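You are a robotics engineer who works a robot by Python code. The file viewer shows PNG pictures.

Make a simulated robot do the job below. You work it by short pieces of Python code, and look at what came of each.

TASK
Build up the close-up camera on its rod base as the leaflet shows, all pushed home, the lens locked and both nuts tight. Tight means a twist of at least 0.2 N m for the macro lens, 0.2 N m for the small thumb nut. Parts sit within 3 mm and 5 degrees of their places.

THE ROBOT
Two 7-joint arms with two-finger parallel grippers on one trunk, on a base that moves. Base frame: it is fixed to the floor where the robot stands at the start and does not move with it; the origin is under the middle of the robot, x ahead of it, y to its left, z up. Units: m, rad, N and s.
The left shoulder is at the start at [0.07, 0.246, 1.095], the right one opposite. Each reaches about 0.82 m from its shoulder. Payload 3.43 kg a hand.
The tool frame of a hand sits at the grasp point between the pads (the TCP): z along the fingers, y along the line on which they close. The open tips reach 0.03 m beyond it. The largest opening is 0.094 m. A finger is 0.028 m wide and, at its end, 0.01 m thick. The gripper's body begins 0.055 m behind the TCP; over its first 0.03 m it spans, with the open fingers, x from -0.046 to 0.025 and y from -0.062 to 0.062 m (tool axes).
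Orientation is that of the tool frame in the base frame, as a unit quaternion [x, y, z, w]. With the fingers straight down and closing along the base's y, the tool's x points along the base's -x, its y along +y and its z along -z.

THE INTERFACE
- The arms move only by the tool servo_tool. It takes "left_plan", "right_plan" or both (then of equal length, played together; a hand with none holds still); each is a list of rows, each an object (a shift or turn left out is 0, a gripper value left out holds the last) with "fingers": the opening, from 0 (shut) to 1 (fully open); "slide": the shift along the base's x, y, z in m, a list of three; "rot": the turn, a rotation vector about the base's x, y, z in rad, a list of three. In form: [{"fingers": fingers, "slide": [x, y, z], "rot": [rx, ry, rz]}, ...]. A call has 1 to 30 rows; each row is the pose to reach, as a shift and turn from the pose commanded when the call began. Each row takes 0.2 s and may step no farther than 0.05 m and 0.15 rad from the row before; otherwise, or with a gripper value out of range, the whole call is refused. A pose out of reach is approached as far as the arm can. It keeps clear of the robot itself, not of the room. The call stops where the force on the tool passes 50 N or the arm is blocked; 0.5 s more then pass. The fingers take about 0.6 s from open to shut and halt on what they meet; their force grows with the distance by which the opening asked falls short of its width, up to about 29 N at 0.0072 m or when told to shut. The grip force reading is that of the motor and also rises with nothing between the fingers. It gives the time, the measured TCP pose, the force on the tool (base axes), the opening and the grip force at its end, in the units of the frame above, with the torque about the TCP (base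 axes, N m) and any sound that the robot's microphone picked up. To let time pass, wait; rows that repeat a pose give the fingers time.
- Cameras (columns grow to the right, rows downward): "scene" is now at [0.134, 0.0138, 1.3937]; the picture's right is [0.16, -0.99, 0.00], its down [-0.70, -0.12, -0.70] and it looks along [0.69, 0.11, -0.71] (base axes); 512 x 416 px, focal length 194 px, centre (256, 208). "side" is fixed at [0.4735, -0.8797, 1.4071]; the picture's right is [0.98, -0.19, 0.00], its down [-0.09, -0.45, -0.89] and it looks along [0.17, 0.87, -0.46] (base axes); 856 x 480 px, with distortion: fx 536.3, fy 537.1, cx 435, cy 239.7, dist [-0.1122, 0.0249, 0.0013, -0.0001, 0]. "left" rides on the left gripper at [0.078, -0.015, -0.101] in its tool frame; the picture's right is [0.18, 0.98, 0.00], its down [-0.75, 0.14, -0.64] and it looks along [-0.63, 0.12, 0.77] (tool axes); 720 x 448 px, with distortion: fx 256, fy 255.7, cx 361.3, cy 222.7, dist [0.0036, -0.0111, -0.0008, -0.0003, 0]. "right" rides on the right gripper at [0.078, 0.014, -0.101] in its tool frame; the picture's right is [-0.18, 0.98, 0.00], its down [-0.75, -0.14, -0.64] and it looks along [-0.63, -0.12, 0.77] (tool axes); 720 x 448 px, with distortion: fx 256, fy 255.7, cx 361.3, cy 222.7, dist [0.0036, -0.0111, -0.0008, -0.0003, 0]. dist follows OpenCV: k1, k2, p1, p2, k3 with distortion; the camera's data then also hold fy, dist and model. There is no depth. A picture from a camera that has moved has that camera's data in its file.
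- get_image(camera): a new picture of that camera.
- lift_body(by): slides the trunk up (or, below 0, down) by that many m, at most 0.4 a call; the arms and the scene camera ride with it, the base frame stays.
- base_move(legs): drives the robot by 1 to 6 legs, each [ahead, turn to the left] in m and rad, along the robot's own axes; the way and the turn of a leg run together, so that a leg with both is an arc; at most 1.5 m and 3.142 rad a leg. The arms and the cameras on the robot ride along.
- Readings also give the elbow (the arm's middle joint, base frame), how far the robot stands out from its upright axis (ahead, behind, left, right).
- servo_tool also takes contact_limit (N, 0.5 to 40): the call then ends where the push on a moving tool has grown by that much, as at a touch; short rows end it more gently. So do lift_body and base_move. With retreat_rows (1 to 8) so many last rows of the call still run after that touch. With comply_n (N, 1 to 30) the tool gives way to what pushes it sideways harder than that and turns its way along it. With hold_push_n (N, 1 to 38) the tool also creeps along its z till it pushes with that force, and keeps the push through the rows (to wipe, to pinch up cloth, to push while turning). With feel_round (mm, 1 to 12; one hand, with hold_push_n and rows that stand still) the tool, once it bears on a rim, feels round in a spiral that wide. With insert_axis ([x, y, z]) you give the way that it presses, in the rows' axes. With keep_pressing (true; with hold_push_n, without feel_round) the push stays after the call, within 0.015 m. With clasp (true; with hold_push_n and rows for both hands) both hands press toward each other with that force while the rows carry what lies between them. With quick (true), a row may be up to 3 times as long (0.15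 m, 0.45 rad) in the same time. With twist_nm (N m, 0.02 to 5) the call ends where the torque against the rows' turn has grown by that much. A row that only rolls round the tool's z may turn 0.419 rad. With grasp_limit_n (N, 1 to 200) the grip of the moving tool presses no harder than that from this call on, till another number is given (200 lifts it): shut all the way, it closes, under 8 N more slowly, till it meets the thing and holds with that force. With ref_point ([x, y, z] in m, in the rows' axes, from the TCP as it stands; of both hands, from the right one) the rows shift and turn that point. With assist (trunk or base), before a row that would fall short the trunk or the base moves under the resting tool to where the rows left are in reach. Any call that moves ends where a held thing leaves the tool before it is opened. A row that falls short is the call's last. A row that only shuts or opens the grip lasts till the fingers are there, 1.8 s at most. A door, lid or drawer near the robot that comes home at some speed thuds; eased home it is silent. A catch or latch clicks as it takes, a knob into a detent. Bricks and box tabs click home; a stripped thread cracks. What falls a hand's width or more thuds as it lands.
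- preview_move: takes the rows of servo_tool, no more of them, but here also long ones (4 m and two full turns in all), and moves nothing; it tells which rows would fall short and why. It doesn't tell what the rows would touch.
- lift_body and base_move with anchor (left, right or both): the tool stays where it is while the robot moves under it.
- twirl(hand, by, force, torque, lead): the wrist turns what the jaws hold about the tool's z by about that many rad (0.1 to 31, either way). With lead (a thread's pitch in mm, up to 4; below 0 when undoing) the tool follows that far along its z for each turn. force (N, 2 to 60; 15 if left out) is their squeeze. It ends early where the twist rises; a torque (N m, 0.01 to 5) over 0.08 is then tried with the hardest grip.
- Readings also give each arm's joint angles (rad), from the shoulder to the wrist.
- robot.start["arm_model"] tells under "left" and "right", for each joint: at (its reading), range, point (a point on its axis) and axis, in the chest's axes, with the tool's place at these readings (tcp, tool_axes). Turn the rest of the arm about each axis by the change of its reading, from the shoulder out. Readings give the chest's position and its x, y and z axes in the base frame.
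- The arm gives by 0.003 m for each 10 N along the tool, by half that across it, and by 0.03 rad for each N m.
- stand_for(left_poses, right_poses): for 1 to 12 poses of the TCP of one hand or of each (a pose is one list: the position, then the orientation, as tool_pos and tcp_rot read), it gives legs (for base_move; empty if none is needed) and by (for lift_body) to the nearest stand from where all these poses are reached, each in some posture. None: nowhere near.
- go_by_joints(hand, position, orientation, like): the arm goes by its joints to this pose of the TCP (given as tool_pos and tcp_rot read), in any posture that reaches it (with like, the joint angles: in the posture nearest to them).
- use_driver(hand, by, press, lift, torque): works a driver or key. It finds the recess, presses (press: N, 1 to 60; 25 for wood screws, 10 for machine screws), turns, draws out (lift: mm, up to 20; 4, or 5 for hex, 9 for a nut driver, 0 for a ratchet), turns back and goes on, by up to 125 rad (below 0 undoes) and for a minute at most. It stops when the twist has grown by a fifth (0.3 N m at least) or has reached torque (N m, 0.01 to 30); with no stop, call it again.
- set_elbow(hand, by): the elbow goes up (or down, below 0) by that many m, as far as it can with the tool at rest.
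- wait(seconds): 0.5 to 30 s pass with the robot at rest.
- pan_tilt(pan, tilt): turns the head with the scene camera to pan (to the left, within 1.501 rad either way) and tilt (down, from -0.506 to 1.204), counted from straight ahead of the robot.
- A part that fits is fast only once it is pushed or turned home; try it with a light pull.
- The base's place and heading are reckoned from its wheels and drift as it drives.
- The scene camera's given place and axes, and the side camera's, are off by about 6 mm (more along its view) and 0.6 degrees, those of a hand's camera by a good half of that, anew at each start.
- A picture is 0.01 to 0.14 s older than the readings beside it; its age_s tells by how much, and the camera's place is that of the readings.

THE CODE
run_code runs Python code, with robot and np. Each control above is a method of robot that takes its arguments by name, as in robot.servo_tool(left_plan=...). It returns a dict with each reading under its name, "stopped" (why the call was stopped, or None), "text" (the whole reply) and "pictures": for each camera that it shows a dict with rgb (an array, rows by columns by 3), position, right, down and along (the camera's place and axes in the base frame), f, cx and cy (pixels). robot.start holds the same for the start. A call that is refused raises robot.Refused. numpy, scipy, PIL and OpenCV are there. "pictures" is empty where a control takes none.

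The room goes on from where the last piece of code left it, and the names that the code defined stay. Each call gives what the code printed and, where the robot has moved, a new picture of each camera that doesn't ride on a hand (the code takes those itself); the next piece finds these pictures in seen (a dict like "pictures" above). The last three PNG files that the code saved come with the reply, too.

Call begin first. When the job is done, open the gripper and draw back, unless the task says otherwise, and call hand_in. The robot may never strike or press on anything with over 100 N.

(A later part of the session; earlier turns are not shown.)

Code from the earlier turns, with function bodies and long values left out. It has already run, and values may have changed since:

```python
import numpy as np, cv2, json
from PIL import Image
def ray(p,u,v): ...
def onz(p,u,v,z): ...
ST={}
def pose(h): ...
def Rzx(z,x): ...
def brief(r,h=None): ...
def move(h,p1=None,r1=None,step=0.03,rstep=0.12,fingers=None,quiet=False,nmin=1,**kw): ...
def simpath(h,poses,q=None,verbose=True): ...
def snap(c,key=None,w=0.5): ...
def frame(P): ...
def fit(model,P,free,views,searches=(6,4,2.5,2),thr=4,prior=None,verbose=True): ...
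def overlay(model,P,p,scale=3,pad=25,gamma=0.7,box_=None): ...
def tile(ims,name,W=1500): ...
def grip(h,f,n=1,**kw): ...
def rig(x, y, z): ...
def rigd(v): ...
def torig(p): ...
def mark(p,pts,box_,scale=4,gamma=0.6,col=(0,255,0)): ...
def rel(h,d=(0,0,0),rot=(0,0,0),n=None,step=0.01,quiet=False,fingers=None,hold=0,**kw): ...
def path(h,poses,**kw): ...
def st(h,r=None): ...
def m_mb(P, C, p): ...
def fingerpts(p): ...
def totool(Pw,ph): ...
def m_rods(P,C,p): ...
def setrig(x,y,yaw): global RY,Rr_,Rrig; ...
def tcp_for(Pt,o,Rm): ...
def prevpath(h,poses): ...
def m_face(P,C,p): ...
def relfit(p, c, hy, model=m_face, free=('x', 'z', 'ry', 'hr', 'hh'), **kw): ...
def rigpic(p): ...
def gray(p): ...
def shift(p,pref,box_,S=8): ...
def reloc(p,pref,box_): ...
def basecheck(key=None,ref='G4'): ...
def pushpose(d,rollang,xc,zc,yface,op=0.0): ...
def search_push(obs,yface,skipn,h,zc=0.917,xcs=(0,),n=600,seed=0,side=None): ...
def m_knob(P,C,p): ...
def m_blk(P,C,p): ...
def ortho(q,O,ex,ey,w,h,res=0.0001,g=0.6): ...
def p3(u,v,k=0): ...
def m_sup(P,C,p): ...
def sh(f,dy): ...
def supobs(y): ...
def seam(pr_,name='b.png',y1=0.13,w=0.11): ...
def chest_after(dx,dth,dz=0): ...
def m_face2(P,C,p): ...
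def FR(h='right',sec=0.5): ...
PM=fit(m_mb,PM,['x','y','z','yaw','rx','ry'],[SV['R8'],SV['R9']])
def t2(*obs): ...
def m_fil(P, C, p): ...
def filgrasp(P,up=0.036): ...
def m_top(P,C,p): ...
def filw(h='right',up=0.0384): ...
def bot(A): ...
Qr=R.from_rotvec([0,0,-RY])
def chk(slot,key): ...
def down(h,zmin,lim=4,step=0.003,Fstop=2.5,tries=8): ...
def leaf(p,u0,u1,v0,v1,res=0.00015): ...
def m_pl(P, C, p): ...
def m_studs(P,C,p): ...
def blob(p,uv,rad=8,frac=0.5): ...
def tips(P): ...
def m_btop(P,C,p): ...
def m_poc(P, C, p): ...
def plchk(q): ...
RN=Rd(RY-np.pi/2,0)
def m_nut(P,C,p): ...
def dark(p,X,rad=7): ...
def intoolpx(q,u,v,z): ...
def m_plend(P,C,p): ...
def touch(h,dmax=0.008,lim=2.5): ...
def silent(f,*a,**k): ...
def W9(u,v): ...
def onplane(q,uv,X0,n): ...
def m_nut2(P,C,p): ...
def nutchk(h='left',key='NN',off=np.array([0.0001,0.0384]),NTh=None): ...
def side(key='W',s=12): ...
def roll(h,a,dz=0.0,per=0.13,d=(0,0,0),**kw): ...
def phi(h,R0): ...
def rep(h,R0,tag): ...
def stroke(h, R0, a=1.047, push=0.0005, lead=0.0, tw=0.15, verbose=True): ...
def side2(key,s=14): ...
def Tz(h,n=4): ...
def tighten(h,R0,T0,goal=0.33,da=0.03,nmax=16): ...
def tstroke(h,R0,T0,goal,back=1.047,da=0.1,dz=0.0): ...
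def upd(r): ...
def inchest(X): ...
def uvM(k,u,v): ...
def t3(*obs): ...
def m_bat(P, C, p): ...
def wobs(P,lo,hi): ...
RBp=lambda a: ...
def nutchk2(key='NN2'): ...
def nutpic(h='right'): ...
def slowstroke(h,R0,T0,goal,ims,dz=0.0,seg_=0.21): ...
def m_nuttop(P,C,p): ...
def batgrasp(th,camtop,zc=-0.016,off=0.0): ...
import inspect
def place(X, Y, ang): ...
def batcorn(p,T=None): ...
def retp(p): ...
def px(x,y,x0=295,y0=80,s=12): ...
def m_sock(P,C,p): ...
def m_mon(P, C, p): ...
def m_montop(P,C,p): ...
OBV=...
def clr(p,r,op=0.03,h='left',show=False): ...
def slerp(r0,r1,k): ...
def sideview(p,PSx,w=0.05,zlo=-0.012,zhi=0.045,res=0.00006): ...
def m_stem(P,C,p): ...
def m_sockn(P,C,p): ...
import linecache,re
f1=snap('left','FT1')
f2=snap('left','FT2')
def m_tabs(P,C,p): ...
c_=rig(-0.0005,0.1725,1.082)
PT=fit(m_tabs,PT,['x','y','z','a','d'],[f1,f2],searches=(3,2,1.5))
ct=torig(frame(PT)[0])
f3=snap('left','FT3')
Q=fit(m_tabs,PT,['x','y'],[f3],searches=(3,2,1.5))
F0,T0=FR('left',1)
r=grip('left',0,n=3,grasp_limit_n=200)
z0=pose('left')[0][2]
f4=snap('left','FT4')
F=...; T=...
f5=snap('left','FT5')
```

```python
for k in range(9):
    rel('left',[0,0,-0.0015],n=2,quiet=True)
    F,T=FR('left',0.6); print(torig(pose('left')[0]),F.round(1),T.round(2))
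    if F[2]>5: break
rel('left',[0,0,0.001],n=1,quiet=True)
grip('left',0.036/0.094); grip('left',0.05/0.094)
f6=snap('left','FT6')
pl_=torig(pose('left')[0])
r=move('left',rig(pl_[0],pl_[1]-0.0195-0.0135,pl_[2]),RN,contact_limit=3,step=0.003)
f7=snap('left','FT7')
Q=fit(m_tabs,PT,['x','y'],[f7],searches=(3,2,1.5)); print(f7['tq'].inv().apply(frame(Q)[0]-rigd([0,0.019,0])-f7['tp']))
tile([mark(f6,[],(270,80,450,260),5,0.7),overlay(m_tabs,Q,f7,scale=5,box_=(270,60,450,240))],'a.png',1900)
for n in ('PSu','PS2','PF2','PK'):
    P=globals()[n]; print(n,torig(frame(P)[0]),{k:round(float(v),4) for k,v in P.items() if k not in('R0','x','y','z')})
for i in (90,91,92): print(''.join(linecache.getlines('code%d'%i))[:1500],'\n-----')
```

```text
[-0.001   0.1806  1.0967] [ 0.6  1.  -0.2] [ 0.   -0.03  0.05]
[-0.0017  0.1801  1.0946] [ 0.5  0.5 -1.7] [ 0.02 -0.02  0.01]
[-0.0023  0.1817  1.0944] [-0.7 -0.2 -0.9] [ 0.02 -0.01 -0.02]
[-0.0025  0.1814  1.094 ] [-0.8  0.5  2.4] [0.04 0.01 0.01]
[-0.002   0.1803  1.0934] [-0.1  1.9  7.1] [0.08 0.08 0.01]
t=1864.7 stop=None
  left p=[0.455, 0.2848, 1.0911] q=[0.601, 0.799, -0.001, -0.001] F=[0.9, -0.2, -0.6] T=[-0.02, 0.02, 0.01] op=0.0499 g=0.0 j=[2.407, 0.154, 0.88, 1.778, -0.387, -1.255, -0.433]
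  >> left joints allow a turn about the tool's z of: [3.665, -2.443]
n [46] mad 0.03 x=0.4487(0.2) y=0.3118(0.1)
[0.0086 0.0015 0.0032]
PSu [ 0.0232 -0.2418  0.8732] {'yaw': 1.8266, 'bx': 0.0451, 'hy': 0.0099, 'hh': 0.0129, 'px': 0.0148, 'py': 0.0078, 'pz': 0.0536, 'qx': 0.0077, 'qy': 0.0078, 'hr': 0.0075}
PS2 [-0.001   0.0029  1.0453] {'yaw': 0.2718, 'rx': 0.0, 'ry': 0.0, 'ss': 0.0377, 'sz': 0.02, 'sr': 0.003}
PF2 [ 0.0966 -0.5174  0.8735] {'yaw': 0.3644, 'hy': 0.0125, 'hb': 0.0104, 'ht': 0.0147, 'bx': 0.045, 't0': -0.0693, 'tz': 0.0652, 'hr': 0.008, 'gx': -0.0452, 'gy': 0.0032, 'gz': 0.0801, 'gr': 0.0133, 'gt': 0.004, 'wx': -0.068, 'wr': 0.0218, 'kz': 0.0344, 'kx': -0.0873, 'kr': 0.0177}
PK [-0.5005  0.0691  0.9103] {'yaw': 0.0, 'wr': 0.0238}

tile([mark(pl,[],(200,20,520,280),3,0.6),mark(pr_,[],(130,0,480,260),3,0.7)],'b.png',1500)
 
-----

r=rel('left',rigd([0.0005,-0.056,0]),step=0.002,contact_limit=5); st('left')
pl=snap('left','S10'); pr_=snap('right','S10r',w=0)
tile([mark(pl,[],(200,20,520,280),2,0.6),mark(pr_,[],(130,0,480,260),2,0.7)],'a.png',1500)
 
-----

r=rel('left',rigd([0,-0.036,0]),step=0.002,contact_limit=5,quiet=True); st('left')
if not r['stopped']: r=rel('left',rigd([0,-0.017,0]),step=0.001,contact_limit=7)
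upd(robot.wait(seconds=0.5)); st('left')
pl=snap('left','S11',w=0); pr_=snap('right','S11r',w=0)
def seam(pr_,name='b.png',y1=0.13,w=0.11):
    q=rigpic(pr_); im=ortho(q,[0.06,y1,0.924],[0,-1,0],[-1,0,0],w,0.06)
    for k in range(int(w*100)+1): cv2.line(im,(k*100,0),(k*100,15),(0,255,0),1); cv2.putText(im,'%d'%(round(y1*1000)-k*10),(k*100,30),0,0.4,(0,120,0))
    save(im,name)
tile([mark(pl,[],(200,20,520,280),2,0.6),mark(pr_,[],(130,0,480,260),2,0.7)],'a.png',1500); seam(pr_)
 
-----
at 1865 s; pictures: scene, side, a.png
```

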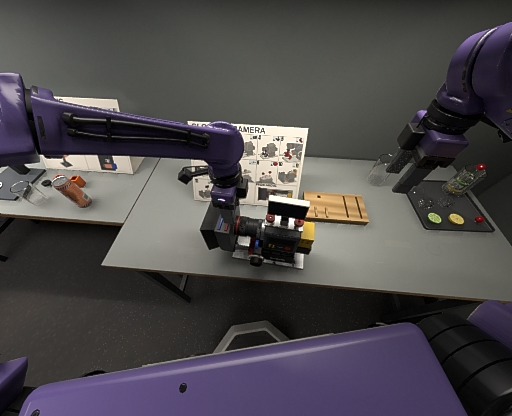

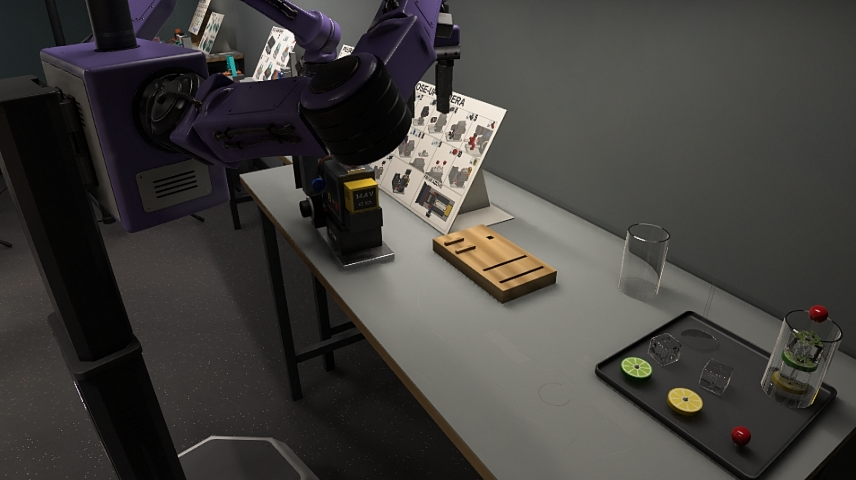

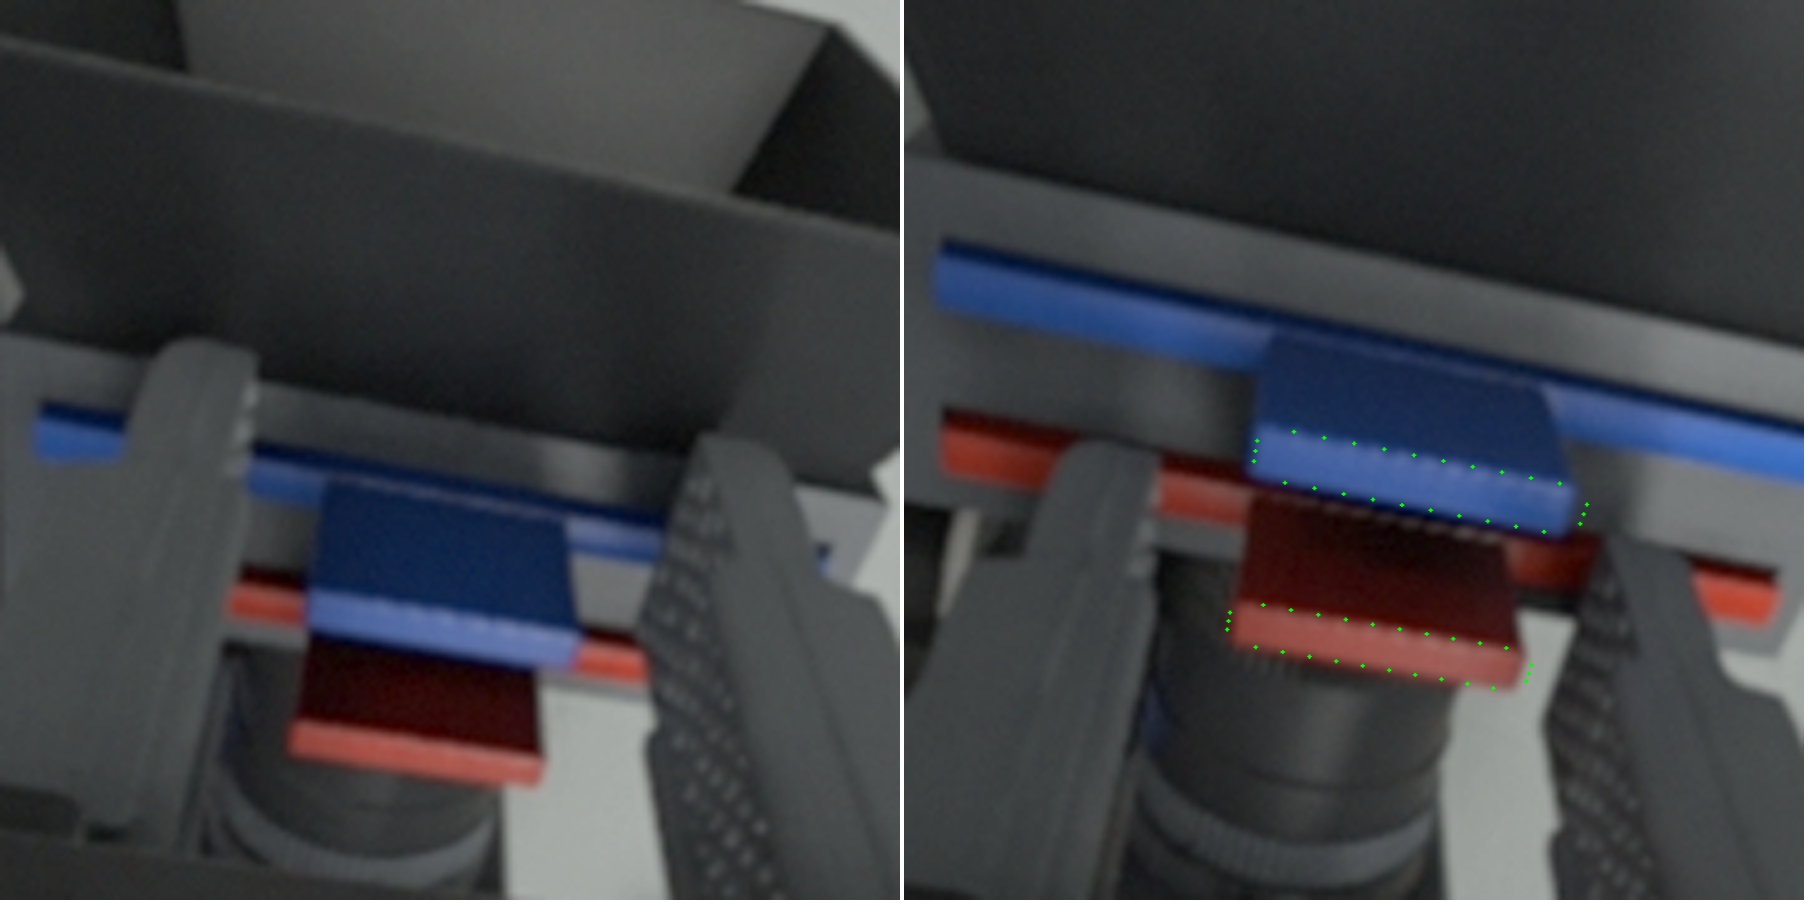

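```python
rel('left',rigd([0.0003,0.001,0.002]),n=2,quiet=True)
grip('left',0.038/0.094); r=grip('left',0,grasp_limit_n=6); F,T=FR('left'); print(F.round(1),T.round(2))
if abs(F[0])>1.5: rel('left',rigd([np.sign(F[0])*0.0007,0,0]),n=1,quiet=True)
r=grip('left',0,n=3,grasp_limit_n=200); F,T=FR('left'); print(F.round(1),T.round(2),ST['left_opening'],torig(pose('left')[0]))
for k in range(7):
    rel('left',[0,0,-0.0015],n=2,quiet=True)
    F,T=FR('left',0.6); print(torig(pose('left')[0]),F.round(1),T.round(2))
    if F[2]>12: break
for k in range(5):
    rel('left',[0,0,0.0015],n=2,quiet=True)
    F,T=FR('left',0.6); print(torig(pose('left')[0]),F.round(1),T.round(2))
    if F[2]<4: break
grip('left',0.036/0.094); grip('left',0.05/0.094)
rel('left',rigd([0,0.003,0.07]),step=0.005,contact_limit=4)
f8=snap('left','FT8')
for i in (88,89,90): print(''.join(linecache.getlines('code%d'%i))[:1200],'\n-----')
Image.fromarray(mark(f8,[],(200,0,520,280),4,0.6)).save('a.png')
```

```text
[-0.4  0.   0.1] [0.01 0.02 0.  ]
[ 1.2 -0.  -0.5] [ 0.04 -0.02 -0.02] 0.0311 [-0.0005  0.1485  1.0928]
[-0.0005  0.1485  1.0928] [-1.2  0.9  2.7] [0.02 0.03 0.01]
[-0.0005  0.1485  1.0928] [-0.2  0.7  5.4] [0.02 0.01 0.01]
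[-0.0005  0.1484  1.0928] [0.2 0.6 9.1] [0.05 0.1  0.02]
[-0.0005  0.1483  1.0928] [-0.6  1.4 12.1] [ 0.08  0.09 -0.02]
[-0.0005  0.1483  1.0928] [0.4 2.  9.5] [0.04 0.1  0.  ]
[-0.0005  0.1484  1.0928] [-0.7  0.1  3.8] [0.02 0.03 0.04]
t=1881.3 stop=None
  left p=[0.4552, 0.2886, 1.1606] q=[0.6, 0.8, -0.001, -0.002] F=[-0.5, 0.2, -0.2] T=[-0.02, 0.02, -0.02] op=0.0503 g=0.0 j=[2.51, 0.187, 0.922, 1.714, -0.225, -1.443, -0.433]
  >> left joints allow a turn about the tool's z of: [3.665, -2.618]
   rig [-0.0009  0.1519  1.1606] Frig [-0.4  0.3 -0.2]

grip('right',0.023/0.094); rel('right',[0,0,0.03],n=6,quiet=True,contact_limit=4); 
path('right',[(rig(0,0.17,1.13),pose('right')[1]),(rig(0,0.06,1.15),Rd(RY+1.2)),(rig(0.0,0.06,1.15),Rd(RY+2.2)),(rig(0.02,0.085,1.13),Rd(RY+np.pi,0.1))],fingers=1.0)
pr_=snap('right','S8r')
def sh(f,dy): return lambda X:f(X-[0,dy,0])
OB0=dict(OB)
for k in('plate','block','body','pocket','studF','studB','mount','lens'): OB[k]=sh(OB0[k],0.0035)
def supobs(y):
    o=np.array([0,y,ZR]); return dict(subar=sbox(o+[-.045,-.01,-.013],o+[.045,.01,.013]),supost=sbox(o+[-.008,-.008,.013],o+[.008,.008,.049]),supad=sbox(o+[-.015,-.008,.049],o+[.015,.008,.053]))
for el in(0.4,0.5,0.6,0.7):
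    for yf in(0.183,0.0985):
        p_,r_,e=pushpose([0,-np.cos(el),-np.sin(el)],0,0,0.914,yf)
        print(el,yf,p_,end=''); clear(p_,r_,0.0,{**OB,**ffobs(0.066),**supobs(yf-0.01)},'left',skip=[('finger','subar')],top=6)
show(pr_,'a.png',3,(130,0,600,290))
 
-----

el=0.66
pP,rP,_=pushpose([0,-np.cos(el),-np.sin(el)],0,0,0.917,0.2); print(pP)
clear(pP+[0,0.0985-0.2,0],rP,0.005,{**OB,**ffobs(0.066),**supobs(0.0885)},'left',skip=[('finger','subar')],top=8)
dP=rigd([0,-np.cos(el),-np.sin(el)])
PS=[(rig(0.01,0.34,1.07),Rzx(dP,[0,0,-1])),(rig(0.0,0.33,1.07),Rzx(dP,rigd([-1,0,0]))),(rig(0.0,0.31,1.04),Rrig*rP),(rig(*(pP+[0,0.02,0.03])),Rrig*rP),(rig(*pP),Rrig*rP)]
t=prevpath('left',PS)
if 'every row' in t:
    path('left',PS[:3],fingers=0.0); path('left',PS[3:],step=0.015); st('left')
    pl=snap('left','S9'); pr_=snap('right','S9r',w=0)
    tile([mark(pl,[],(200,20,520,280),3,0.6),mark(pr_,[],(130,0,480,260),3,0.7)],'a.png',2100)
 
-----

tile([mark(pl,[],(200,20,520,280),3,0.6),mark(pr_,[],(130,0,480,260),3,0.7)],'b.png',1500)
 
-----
at 1882 s; pictures: scene, side, a.png
```

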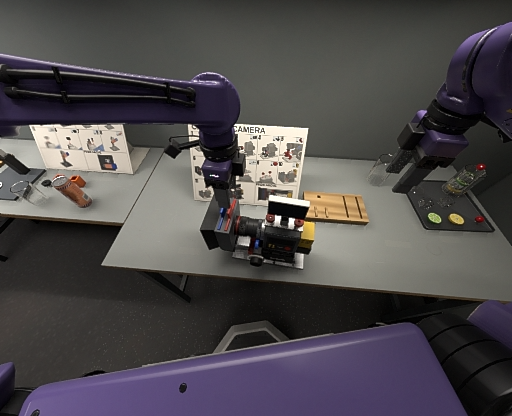

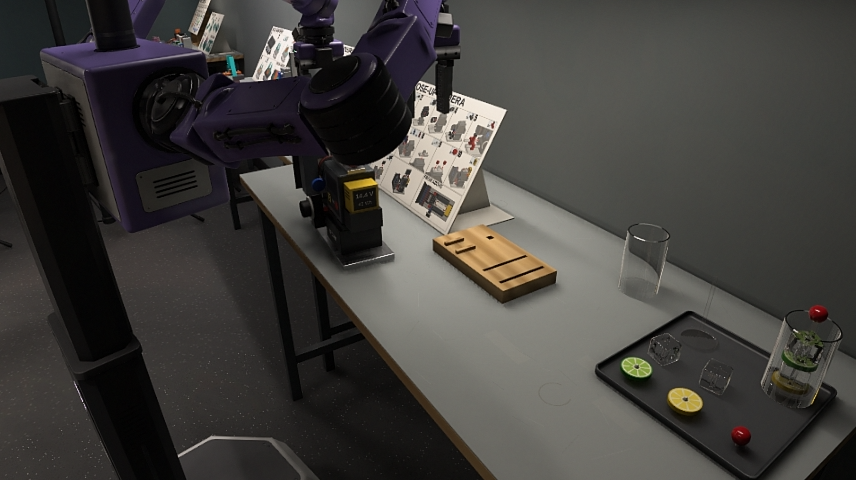

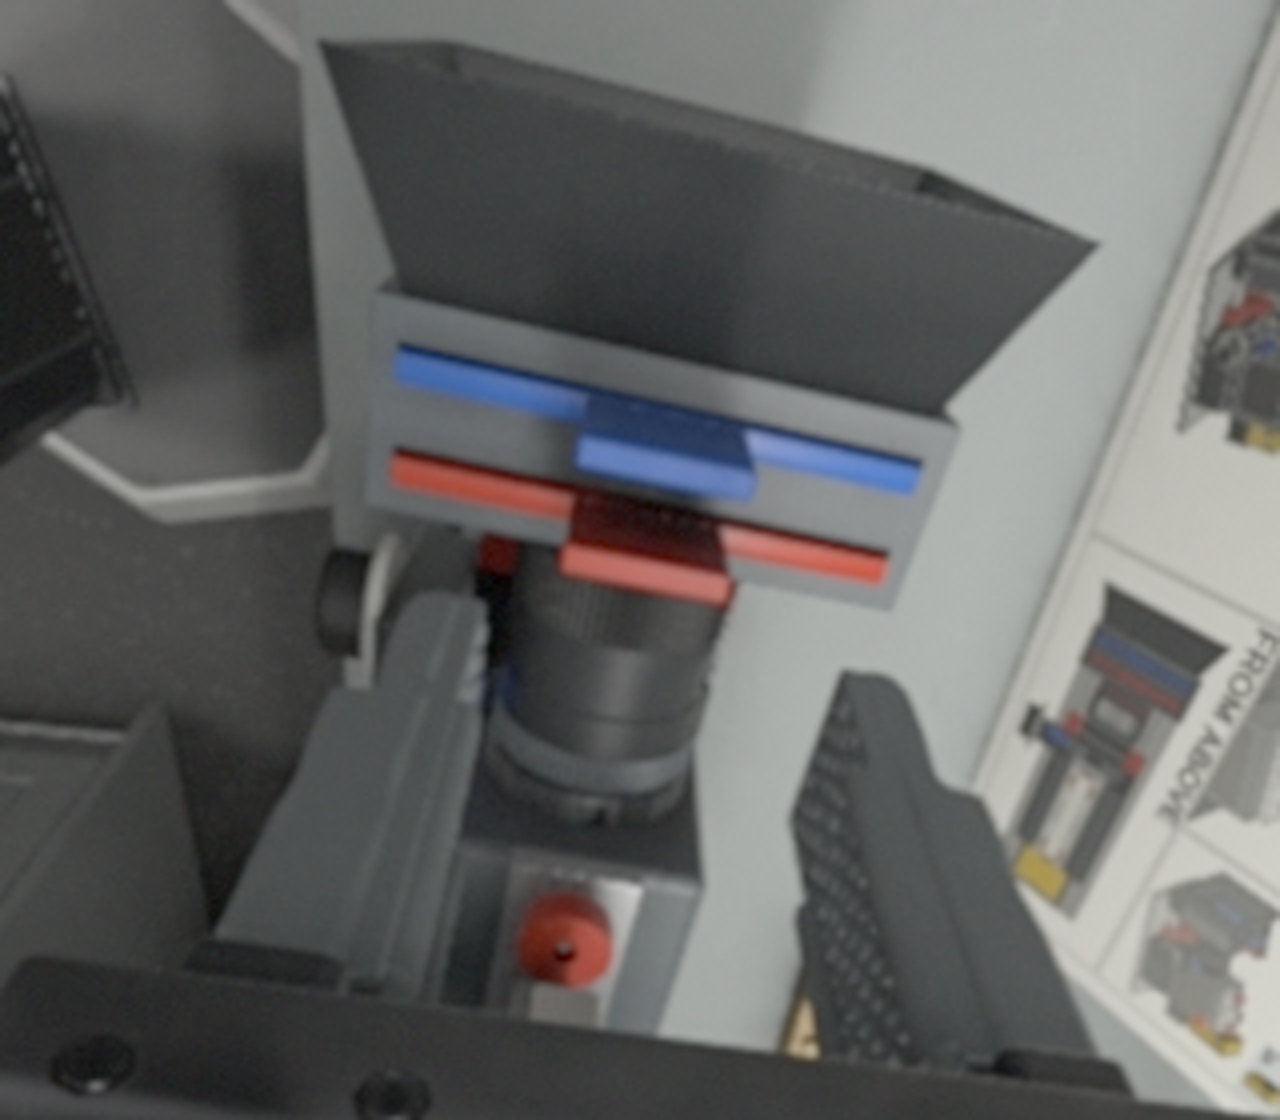

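```python
LF=[(rig(0.06,0.16,1.17),RN),(rig(0.125,0.13,1.15),RN),(rig(0.125,0.10,1.08),RN)]
LN=[(rig(0.125,0.13,1.15),RN),(rig(0.06,0.16,1.17),RN),(rig(-0.10,0.16,1.17),RN),(rig(-0.14,0.12,1.14),RN),(rig(-0.14,0.10,1.08),RN)]
a=pose('left')[0]
for b,rb in LF+LN:
    print([round(clr(a+(b-a)*k,RN,0.0)*1000) for k in np.linspace(0,1,6)]); a=b
t=prevpath('left',LF+LN)
if 'every row' in t:
    path('left',LF,step=0.012,fingers=0.0); g1=snap('left','RD1')
    path('left',LN,step=0.012); g2=snap('left','RD2')
    tile([mark(g1,[],(60,0,360,260),3,0.6),mark(g2,[],(380,0,680,260),3,0.6)],'a.png',1900)
```

```text
[41, 43, 44, 46, 48, 50]
[50, 46, 42, 36, 30, 24]
[24, 18, 12, 9, 10, 10]
[10, 10, 9, 12, 18, 24]
[24, 30, 36, 42, 46, 50]
[50, 50, 50, 50, 50, 52]
[52, 46, 38, 30, 23, 19]
[19, 16, 14, 17, 25, 25]
every row is in reach
t=1887.3 stop=None
  left p=[0.5907, 0.2744, 1.0802] q=[0.603, 0.798, 0.001, 0.003] F=[0.6, -0.1, -0.6] T=[0.0, -0.02, 0.02] op=0.0 g=22.4 j=[2.1, -0.195, 0.869, 1.038, -0.237, -1.503, -0.55]
  >> left joints allow a turn about the tool's z of: [3.142, -1.222]
   elbow [0.2709, 0.3559, 1.3491] rig [0.1255 0.1011 1.0802]
t=1899.2 stop=None
  left p=[0.3364, 0.2028, 1.0785] q=[0.601, 0.8, 0.001, 0.0] F=[0.4, 0.2, 0.3] T=[0.0, 0.04, 0.03] op=0.0 g=22.7 j=[2.604, 0.18, 1.014, 2.232, -0.447, -1.04, -0.166]
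  >> left joints allow a turn about the tool's z of: [4.189, -3.665]
   elbow [0.1415, 0.3927, 1.4643] rig [-0.1387  0.102   1.0785]
at 1900 s; pictures: scene, side, a.png
```

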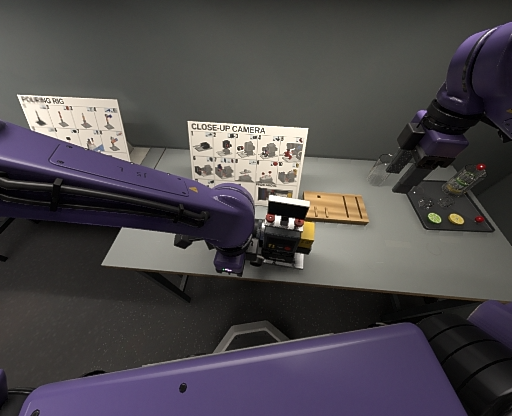

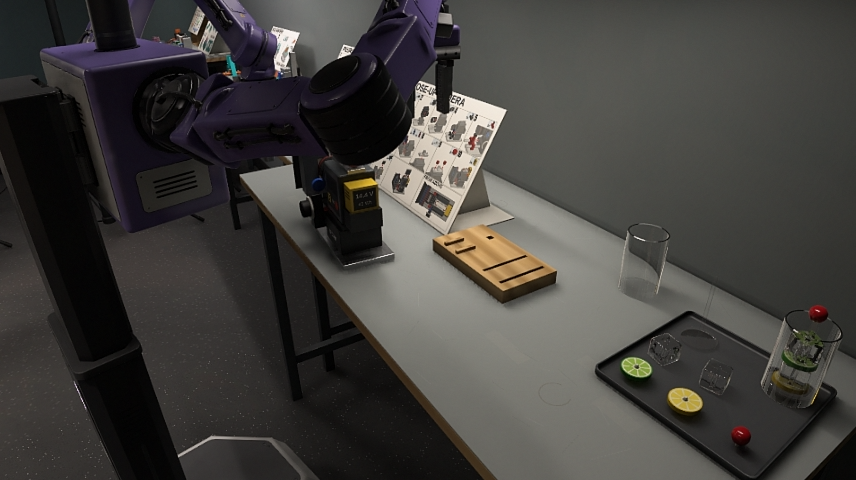

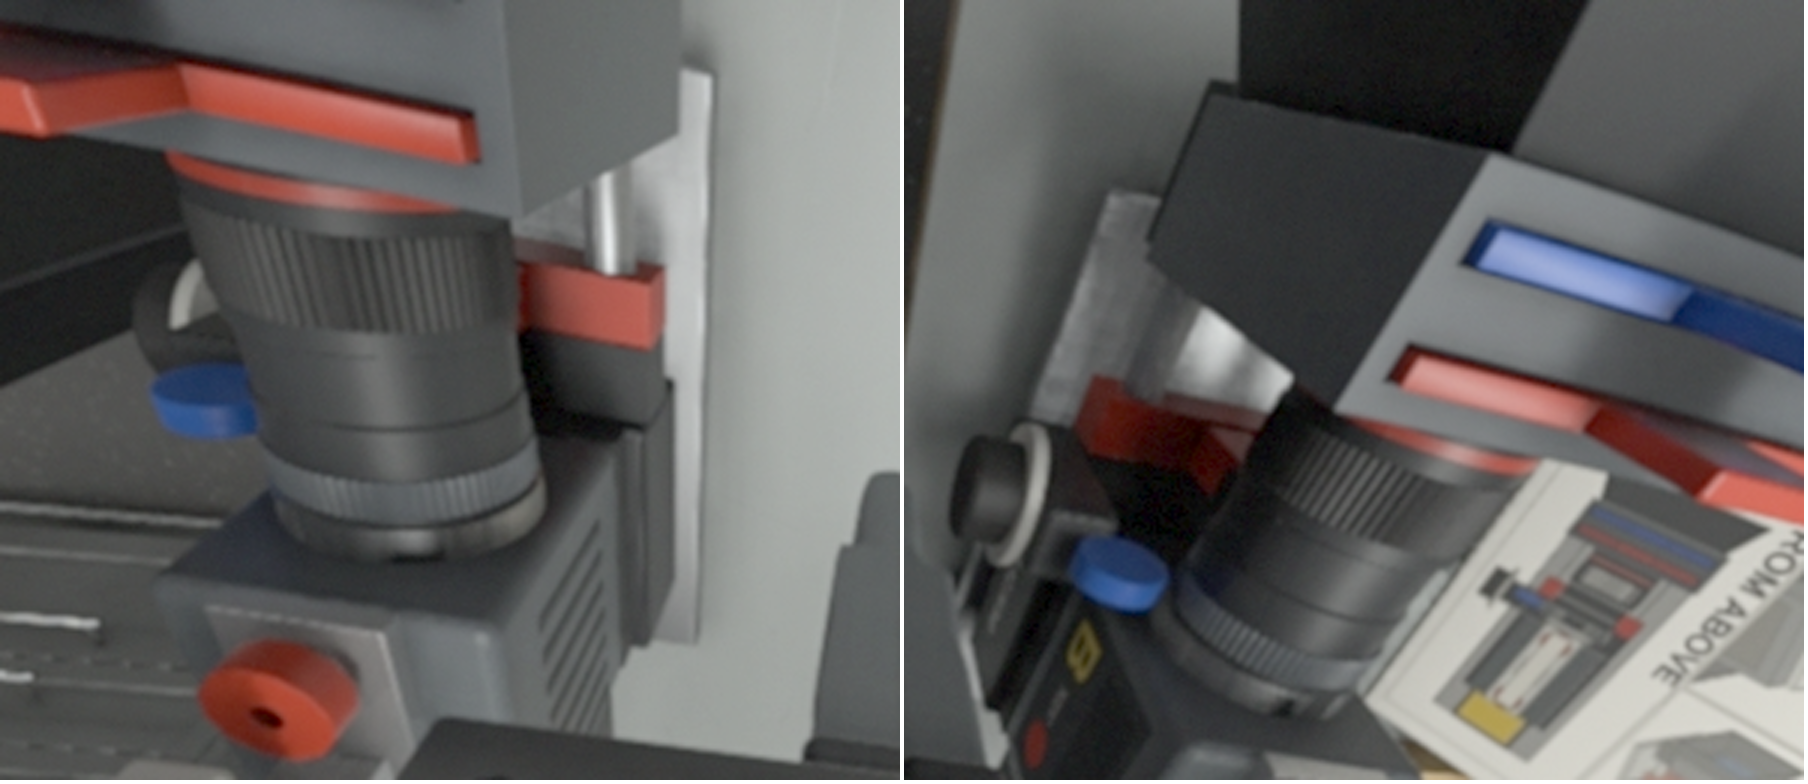

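```python
del OBV['rh'],OBV['rf']
el=0.5; dP=rigd([0,-np.cos(el),-np.sin(el)])
rH=Rzx(dP,rigd([-1,0,0]))
LH=[(rig(-0.14,0.13,1.15),RN),(rig(-0.08,0.27,1.17),RN),(rig(0.01,0.34,1.10),Rzx(dP,[0,0,-1])),(rig(0,0.33,1.05),rH),(rig(0,0.29,1.01),rH)]
a,ra=pose('left')
for b,rb in LH:
    print([round(clr(a+(b-a)*k,slerp(ra,rb,k),0.0)*1000) for k in np.linspace(0,1,6)]); a,ra=b,rb
simpath('left',LH); t=prevpath('left',LH+[(rig(0,0.21,0.97),rH)])
```

```text
[34, 47, 48, 52, 57, 63]
[63, 55, 49, 46, 47, 54]
[54, 49, 49, 53, 61, 72]
[72, 69, 66, 65, 64, 64]
[64, 56, 48, 40, 32, 24]
[0.327 0.229 1.15 ] q [ 2.37  0.5   1.31  2.22 -0.45 -1.56  0.12] m 0.28 e 0.000 leaf 0.352 zmin 1.120 elb [0.12 0.48 1.41]
[0.347 0.38  1.17 ] q [ 2.23  0.85  1.29  2.08 -0.47 -1.91 -0.09] m 0.30 e 0.000 leaf 0.300 zmin 1.140 elb [0.05 0.54 1.35]
[0.414 0.472 1.1  ] q [ 1.62  1.02  1.42  1.51  0.03 -1.62 -1.09] m 0.49 e 0.000 leaf 0.178 zmin 1.044 elb [0.04 0.57 1.23]
[0.407 0.46  1.05 ] q [ 1.79  0.97  1.04  1.55  0.13 -1.46  0.21] m 0.96 e 0.000 leaf 0.172 zmin 0.986 elb [0.05 0.57 1.25]
[0.418 0.422 1.01 ] q [ 1.71  0.92  1.04  1.6   0.07 -1.29  0.12] m 0.92 e 0.000 leaf 0.156 zmin 0.946 elb [0.06 0.57 1.24]
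every row is in reach
at 1900 s; pictures: scene, side
```

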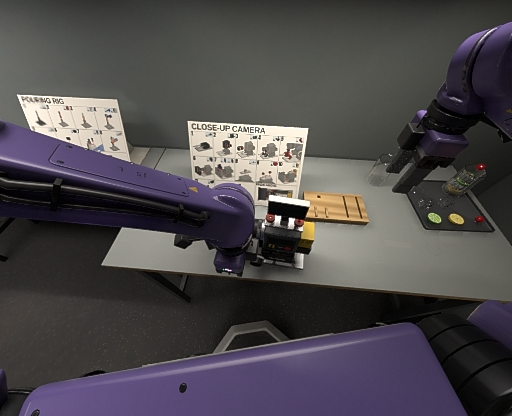

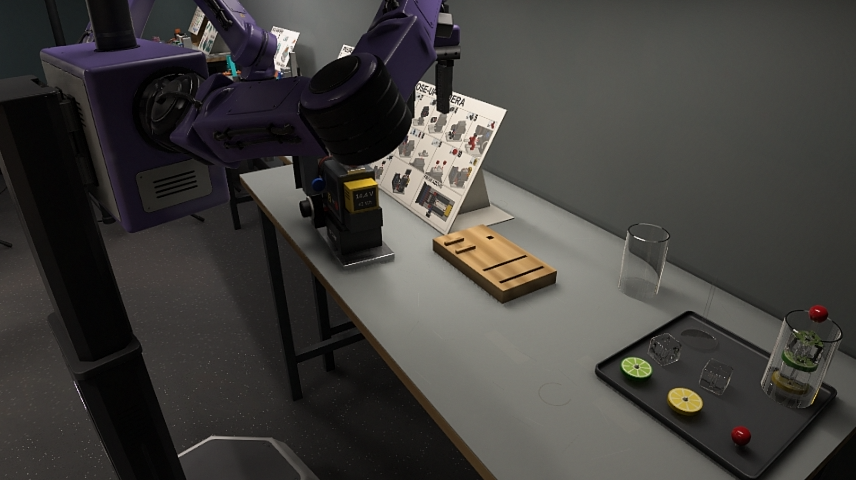

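```python
path('left',LH[:4],step=0.015); path('left',LH[4:],step=0.008)
h1=snap('left','HD1')
Image.fromarray(overlay(m_mb,PM,h1,scale=3,box_=(150,0,570,300),gamma=0.5)).save('a.png')
```

```text
t=1909.8 stop=None
  left p=[0.408, 0.4599, 1.0494] q=[-0.123, 0.851, -0.505, 0.069] F=[0.4, 0.3, -0.4] T=[0.02, -0.02, 0.02] op=0.0 g=22.6 j=[2.082, 0.812, 0.6, 1.56, 0.442, -1.419, -0.019]
  >> left joints allow a turn about the tool's z of: [3.491, -3.316]
   elbow [0.0744, 0.5576, 1.3024] rig [0.0007 0.3296 1.0494]
t=1911.8 stop=None
  left p=[0.4184, 0.4212, 1.0108] q=[-0.118, 0.852, -0.506, 0.068] F=[-0.1, 0.5, 0.9] T=[0.0, 0.01, -0.04] op=0.0 g=22.4 j=[1.988, 0.749, 0.627, 1.597, 0.421, -1.271, -0.129]
  >> left joints allow a turn about the tool's z of: [3.316, -3.491]
   elbow [0.0992, 0.5549, 1.2906] rig [0.0001 0.2895 1.0108]
at 1912 s; pictures: scene, side, a.png
```

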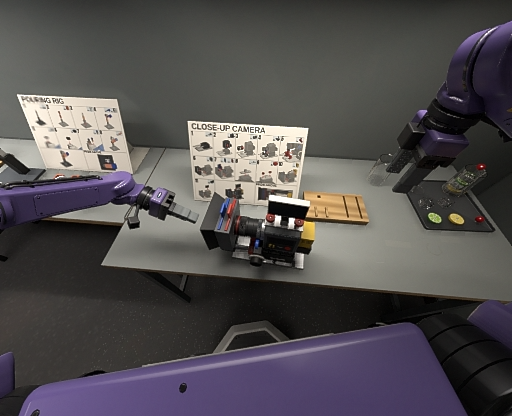

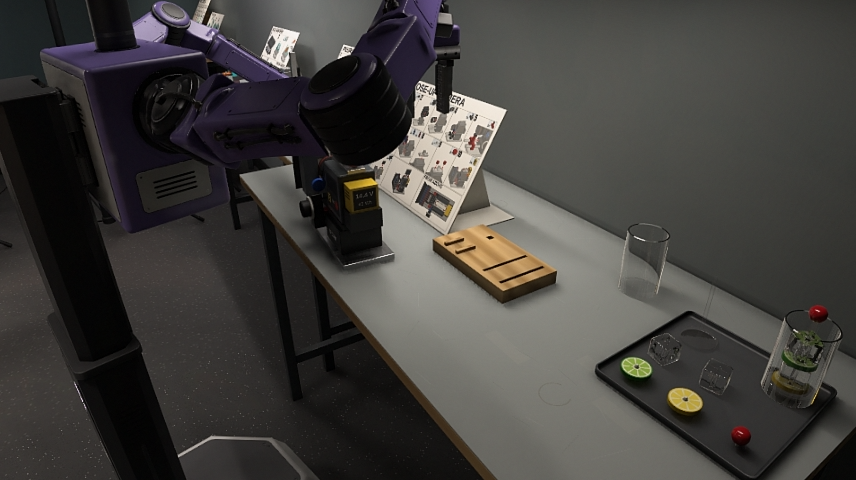

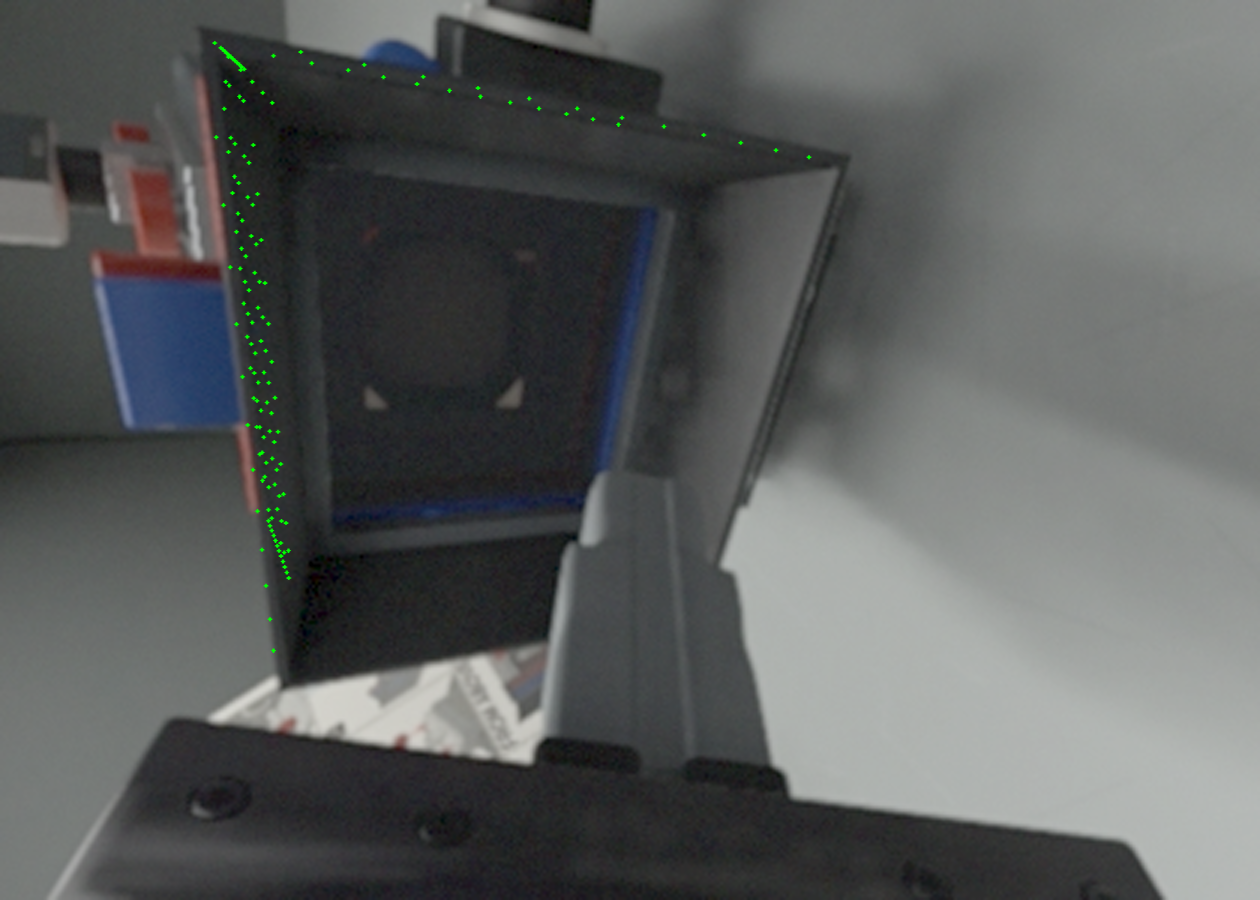

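```python
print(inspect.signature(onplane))
def onY(p,u,v,y):
    o,w=ray(p,u,v); o2=torig(o); w2=Qr.apply(w); return o2+w2*(y-o2[1])/w2[1]
for y in (0.216,0.219):
    print(y,[onY(h1,150+x/3-0.33,yy/3-0.33,y).round(4) for x,yy in ((848,158),(720,565),(200,28),(281,690))])
sc_=seen['scene']
for nm,(u,v,z) in dict(can=(82,200,0.861),orange=(78,185,0.861),nbc=(117,222,0.861),tl=(103,264,0.861),tfar=(165,150,0.861),leaf2=(130,173,0.861)).items(): print(nm,torig(onz(sc_,u,v,z)).round(3))
el=0.3; dP=rigd([0,-np.cos(el),-np.sin(el)]); rU=Rzx(dP,[0,0,1])
pU=rig(0,0.219,0.927)-dP*0.03
LU=[(rig(0,0.31,1.02),Rzx(dP,rigd([-1,0,1]))),(rig(0,0.30,1.0),rU),(pU+rigd([0,0.025,0]),rU),(pU,rU)]
simpath('left',LU); prevpath('left',LU)
```

```text
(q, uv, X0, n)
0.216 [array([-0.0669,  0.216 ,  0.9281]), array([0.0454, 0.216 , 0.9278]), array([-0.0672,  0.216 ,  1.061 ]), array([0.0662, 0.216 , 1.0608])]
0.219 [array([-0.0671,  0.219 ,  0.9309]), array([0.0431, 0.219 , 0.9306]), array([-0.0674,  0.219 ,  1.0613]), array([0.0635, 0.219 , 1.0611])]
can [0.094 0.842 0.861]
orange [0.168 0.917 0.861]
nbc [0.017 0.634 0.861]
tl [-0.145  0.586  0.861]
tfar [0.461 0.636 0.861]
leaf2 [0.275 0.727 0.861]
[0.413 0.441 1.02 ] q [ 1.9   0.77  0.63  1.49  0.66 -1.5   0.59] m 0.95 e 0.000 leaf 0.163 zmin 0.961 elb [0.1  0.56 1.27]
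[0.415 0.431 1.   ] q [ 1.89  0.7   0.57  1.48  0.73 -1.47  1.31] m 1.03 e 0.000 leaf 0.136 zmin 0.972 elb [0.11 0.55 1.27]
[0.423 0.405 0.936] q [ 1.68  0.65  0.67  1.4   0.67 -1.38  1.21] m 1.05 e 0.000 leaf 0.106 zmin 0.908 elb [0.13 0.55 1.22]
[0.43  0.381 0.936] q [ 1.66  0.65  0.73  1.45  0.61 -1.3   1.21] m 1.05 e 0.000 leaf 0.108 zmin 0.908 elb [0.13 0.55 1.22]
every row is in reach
at 1912 s; pictures: scene, side
```

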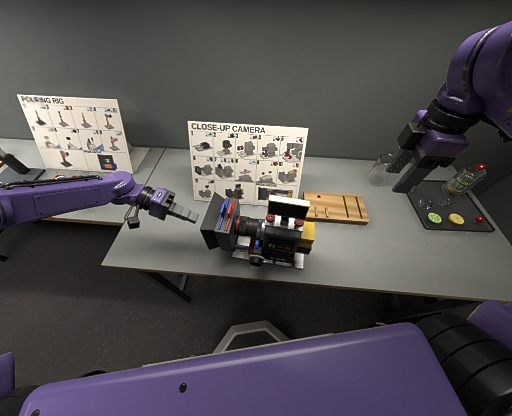

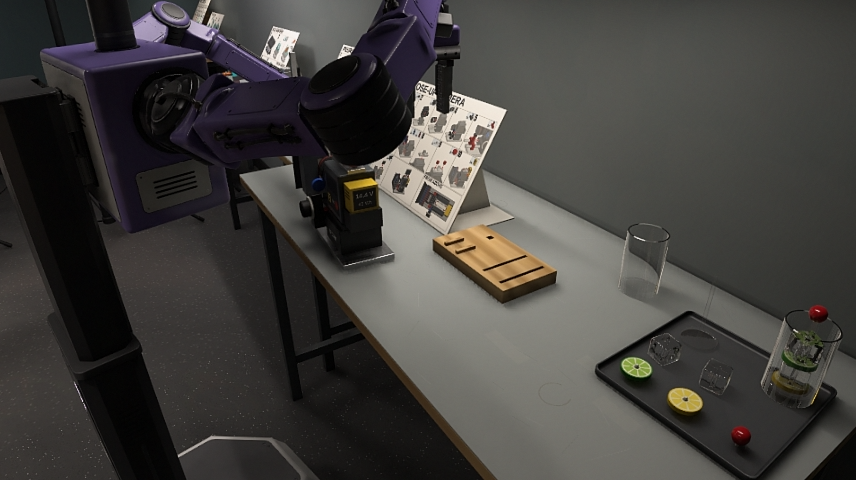

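```python
pU=rig(0,0.217,0.9295)-dP*0.03
path('left',LU[:2],step=0.012); path('left',[(pU+rigd([0,0.03,0]),rU)],step=0.008)
r=move('left',pU+rigd([0,0.008,0]),rU,contact_limit=3,step=0.002)
h2=snap('left','HD2'); st('left')
Image.fromarray(mark(h2,[rig(0,0.217,0.9295)],(200,0,520,280),4,0.5)).save('a.png')
```

```text
t=1916.1 stop=None
  left p=[0.4172, 0.43, 1.0003] q=[0.641, -0.485, 0.475, 0.357] F=[-0.1, 0.4, -0.5] T=[-0.04, 0.01, 0.03] op=0.0 g=22.7 j=[1.946, 0.616, 0.438, 1.478, 0.878, -1.51, 1.239]
  >> left joints allow a turn about the tool's z of: [4.712, -1.92]
   elbow [0.1287, 0.5446, 1.2852] rig [0.0013 0.2983 1.0003]
t=1918.5 stop=None
  left p=[0.4208, 0.4084, 0.9397] q=[0.644, -0.486, 0.472, 0.355] F=[0.6, -0.3, 0.2] T=[-0.06, 0.05, 0.01] op=0.0 g=22.9 j=[1.78, 0.548, 0.471, 1.408, 0.885, -1.438, 1.121]
  >> left joints allow a turn about the tool's z of: [5.061, -1.92]
   elbow [0.1544, 0.5396, 1.2492] rig [-0.0011  0.2766  0.9397]
t=1921.3 stop=None
  left p=[0.428, 0.3857, 0.9363] q=[0.641, -0.484, 0.476, 0.357] F=[0.1, 0.5, 0.7] T=[-0.03, 0.02, 0.01] op=0.0 g=22.9 j=[1.773, 0.522, 0.49, 1.44, 0.89, -1.381, 1.087]
  >> left joints allow a turn about the tool's z of: [5.061, -1.92]
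 left rig [-0.0003  0.2527  0.9364] z [-0.001 -0.956 -0.292] x [-0.002 -0.292  0.956] F [ 0.2 -0.6  0.1] T [ 0.   -0.03  0.01] op 0.0
at 1922 s; pictures: scene, side, a.png
```

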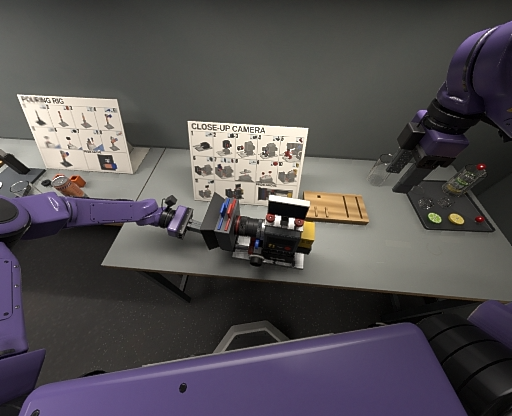

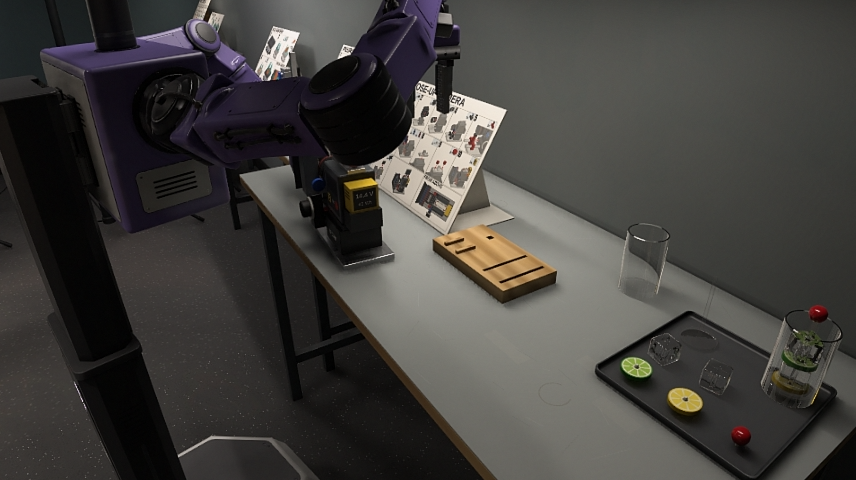

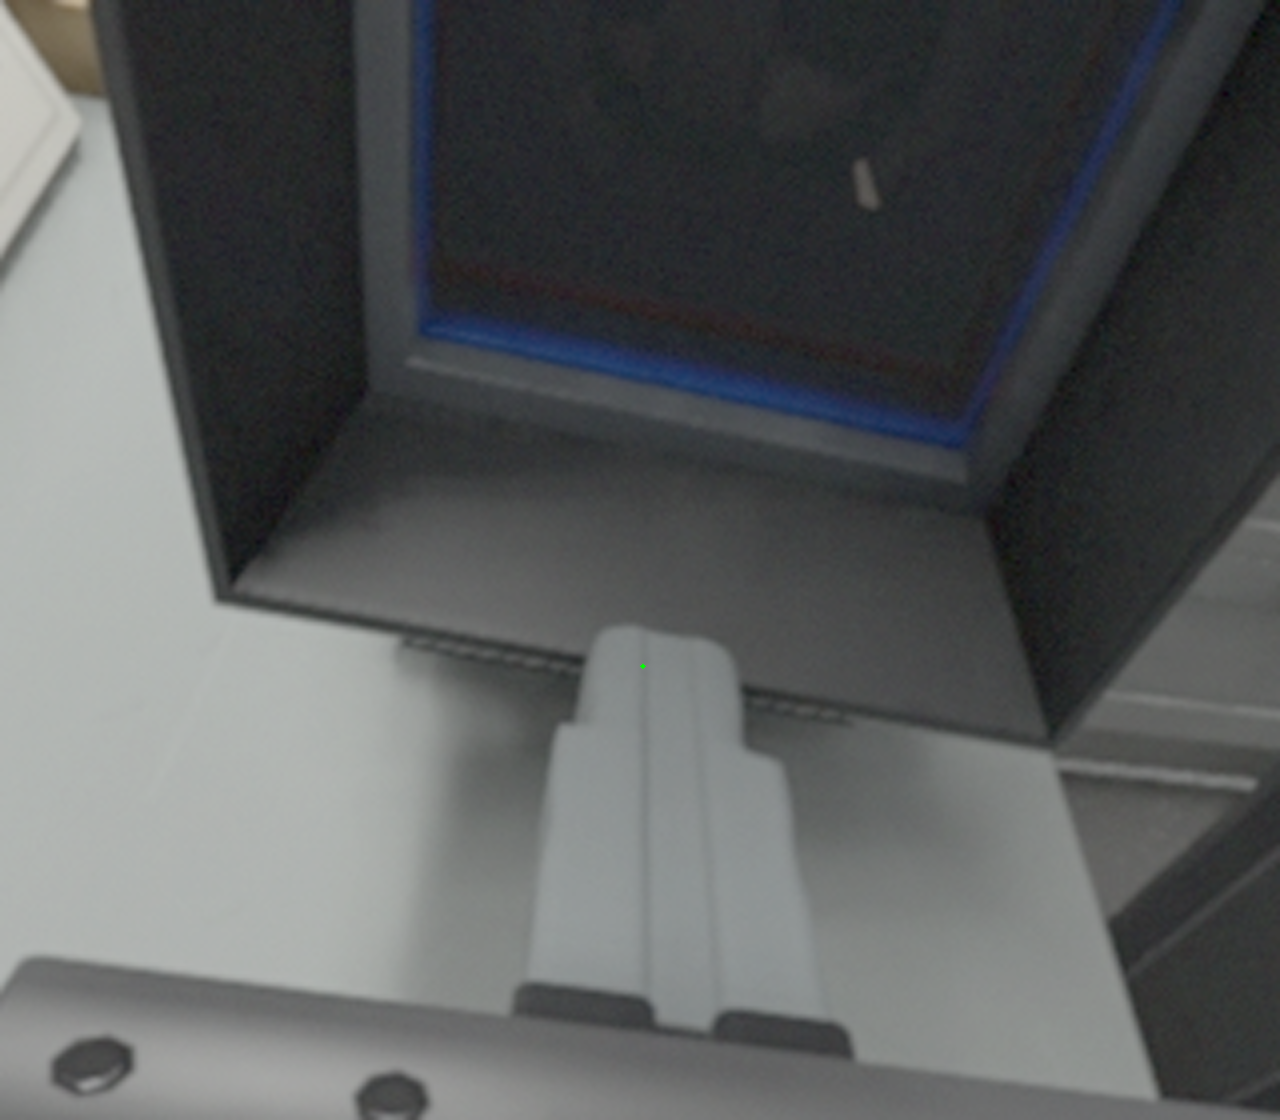

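```python
s0=snap('side','SD0',w=0)
r=rel('left',rigd([0,-0.012,0]),step=0.0006,contact_limit=3)
F,T=FR('left',0.6); y0=torig(pose('left')[0])[1]; print(y0,F.round(1))
for k in range(10):
    rel('left',rigd([0,-0.0012,0]),n=2,quiet=True)
    F,T=FR('left',0.6); p_=torig(pose('left')[0]); print(p_,F.round(1),T.round(2))
    if F[1]>14 or p_[1]<y0-0.004: break
h3=snap('left','HD3'); s1=snap('side','SD1',w=0)
tile([mark(h3,[],(200,0,520,280),2,0.5),mark(s0,[],(280,110,410,280),4,0.6),mark(s1,[],(280,110,410,280),4,0.6)],'a.png',1900)
```

```text
t=1925.1 stop=stopped in row 14 (left hand): the force on the tool changed by as much as was asked; the commanded pose now lies on the row's line, as far along as the tool got
  left p=[0.4301, 0.3818, 0.9361] q=[0.641, -0.485, 0.475, 0.358] F=[-0.8, 0.2, -0.6] T=[-0.04, 0.01, -0.02] op=0.0 g=22.6 j=[1.772, 0.515, 0.494, 1.447, 0.89, -1.367, 1.082]
  >> left joints allow a turn about the tool's z of: [5.061, -1.92] | stopped in row 14 (left hand): the force on the tool changed by as much as was asked; the commanded pose now lies on the row's line, as far along as the tool got
   rig [0.0005 0.2484 0.9361] Frig [-0.7  0.4 -0.6]
0.24843112783571702 [-0.1  0.3  0.6]
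[0.0002 0.2484 0.936 ] [2.1 2.1 1.2] [-0.01  0.02  0.03]
[0.0002 0.2484 0.936 ] [1.  4.2 1.1] [-0.   -0.01  0.03]
[0.0002 0.2482 0.9362] [ 1.6  6.2 -0.8] [0.07 0.03 0.01]
[0.0002 0.2463 0.9369] [ 0.4  7.4 -0.2] [0.03 0.04 0.02]
[0.0002 0.2461 0.9368] [0.  9.2 0.9] [ 0.01  0.03 -0.01]
[0.0002 0.246  0.9367] [ 0.3 10.7  1.1] [ 0.03 -0.03 -0.04]
[-0.0007  0.2472  0.936 ] [-0.1 10.9 -0.6] [ 0.1   0.03 -0.02]
[-0.0008  0.247   0.9358] [ 0.5 14.4 -0.2] [ 0.07  0.   -0.01]
at 1936 s; pictures: scene, side, a.png
```

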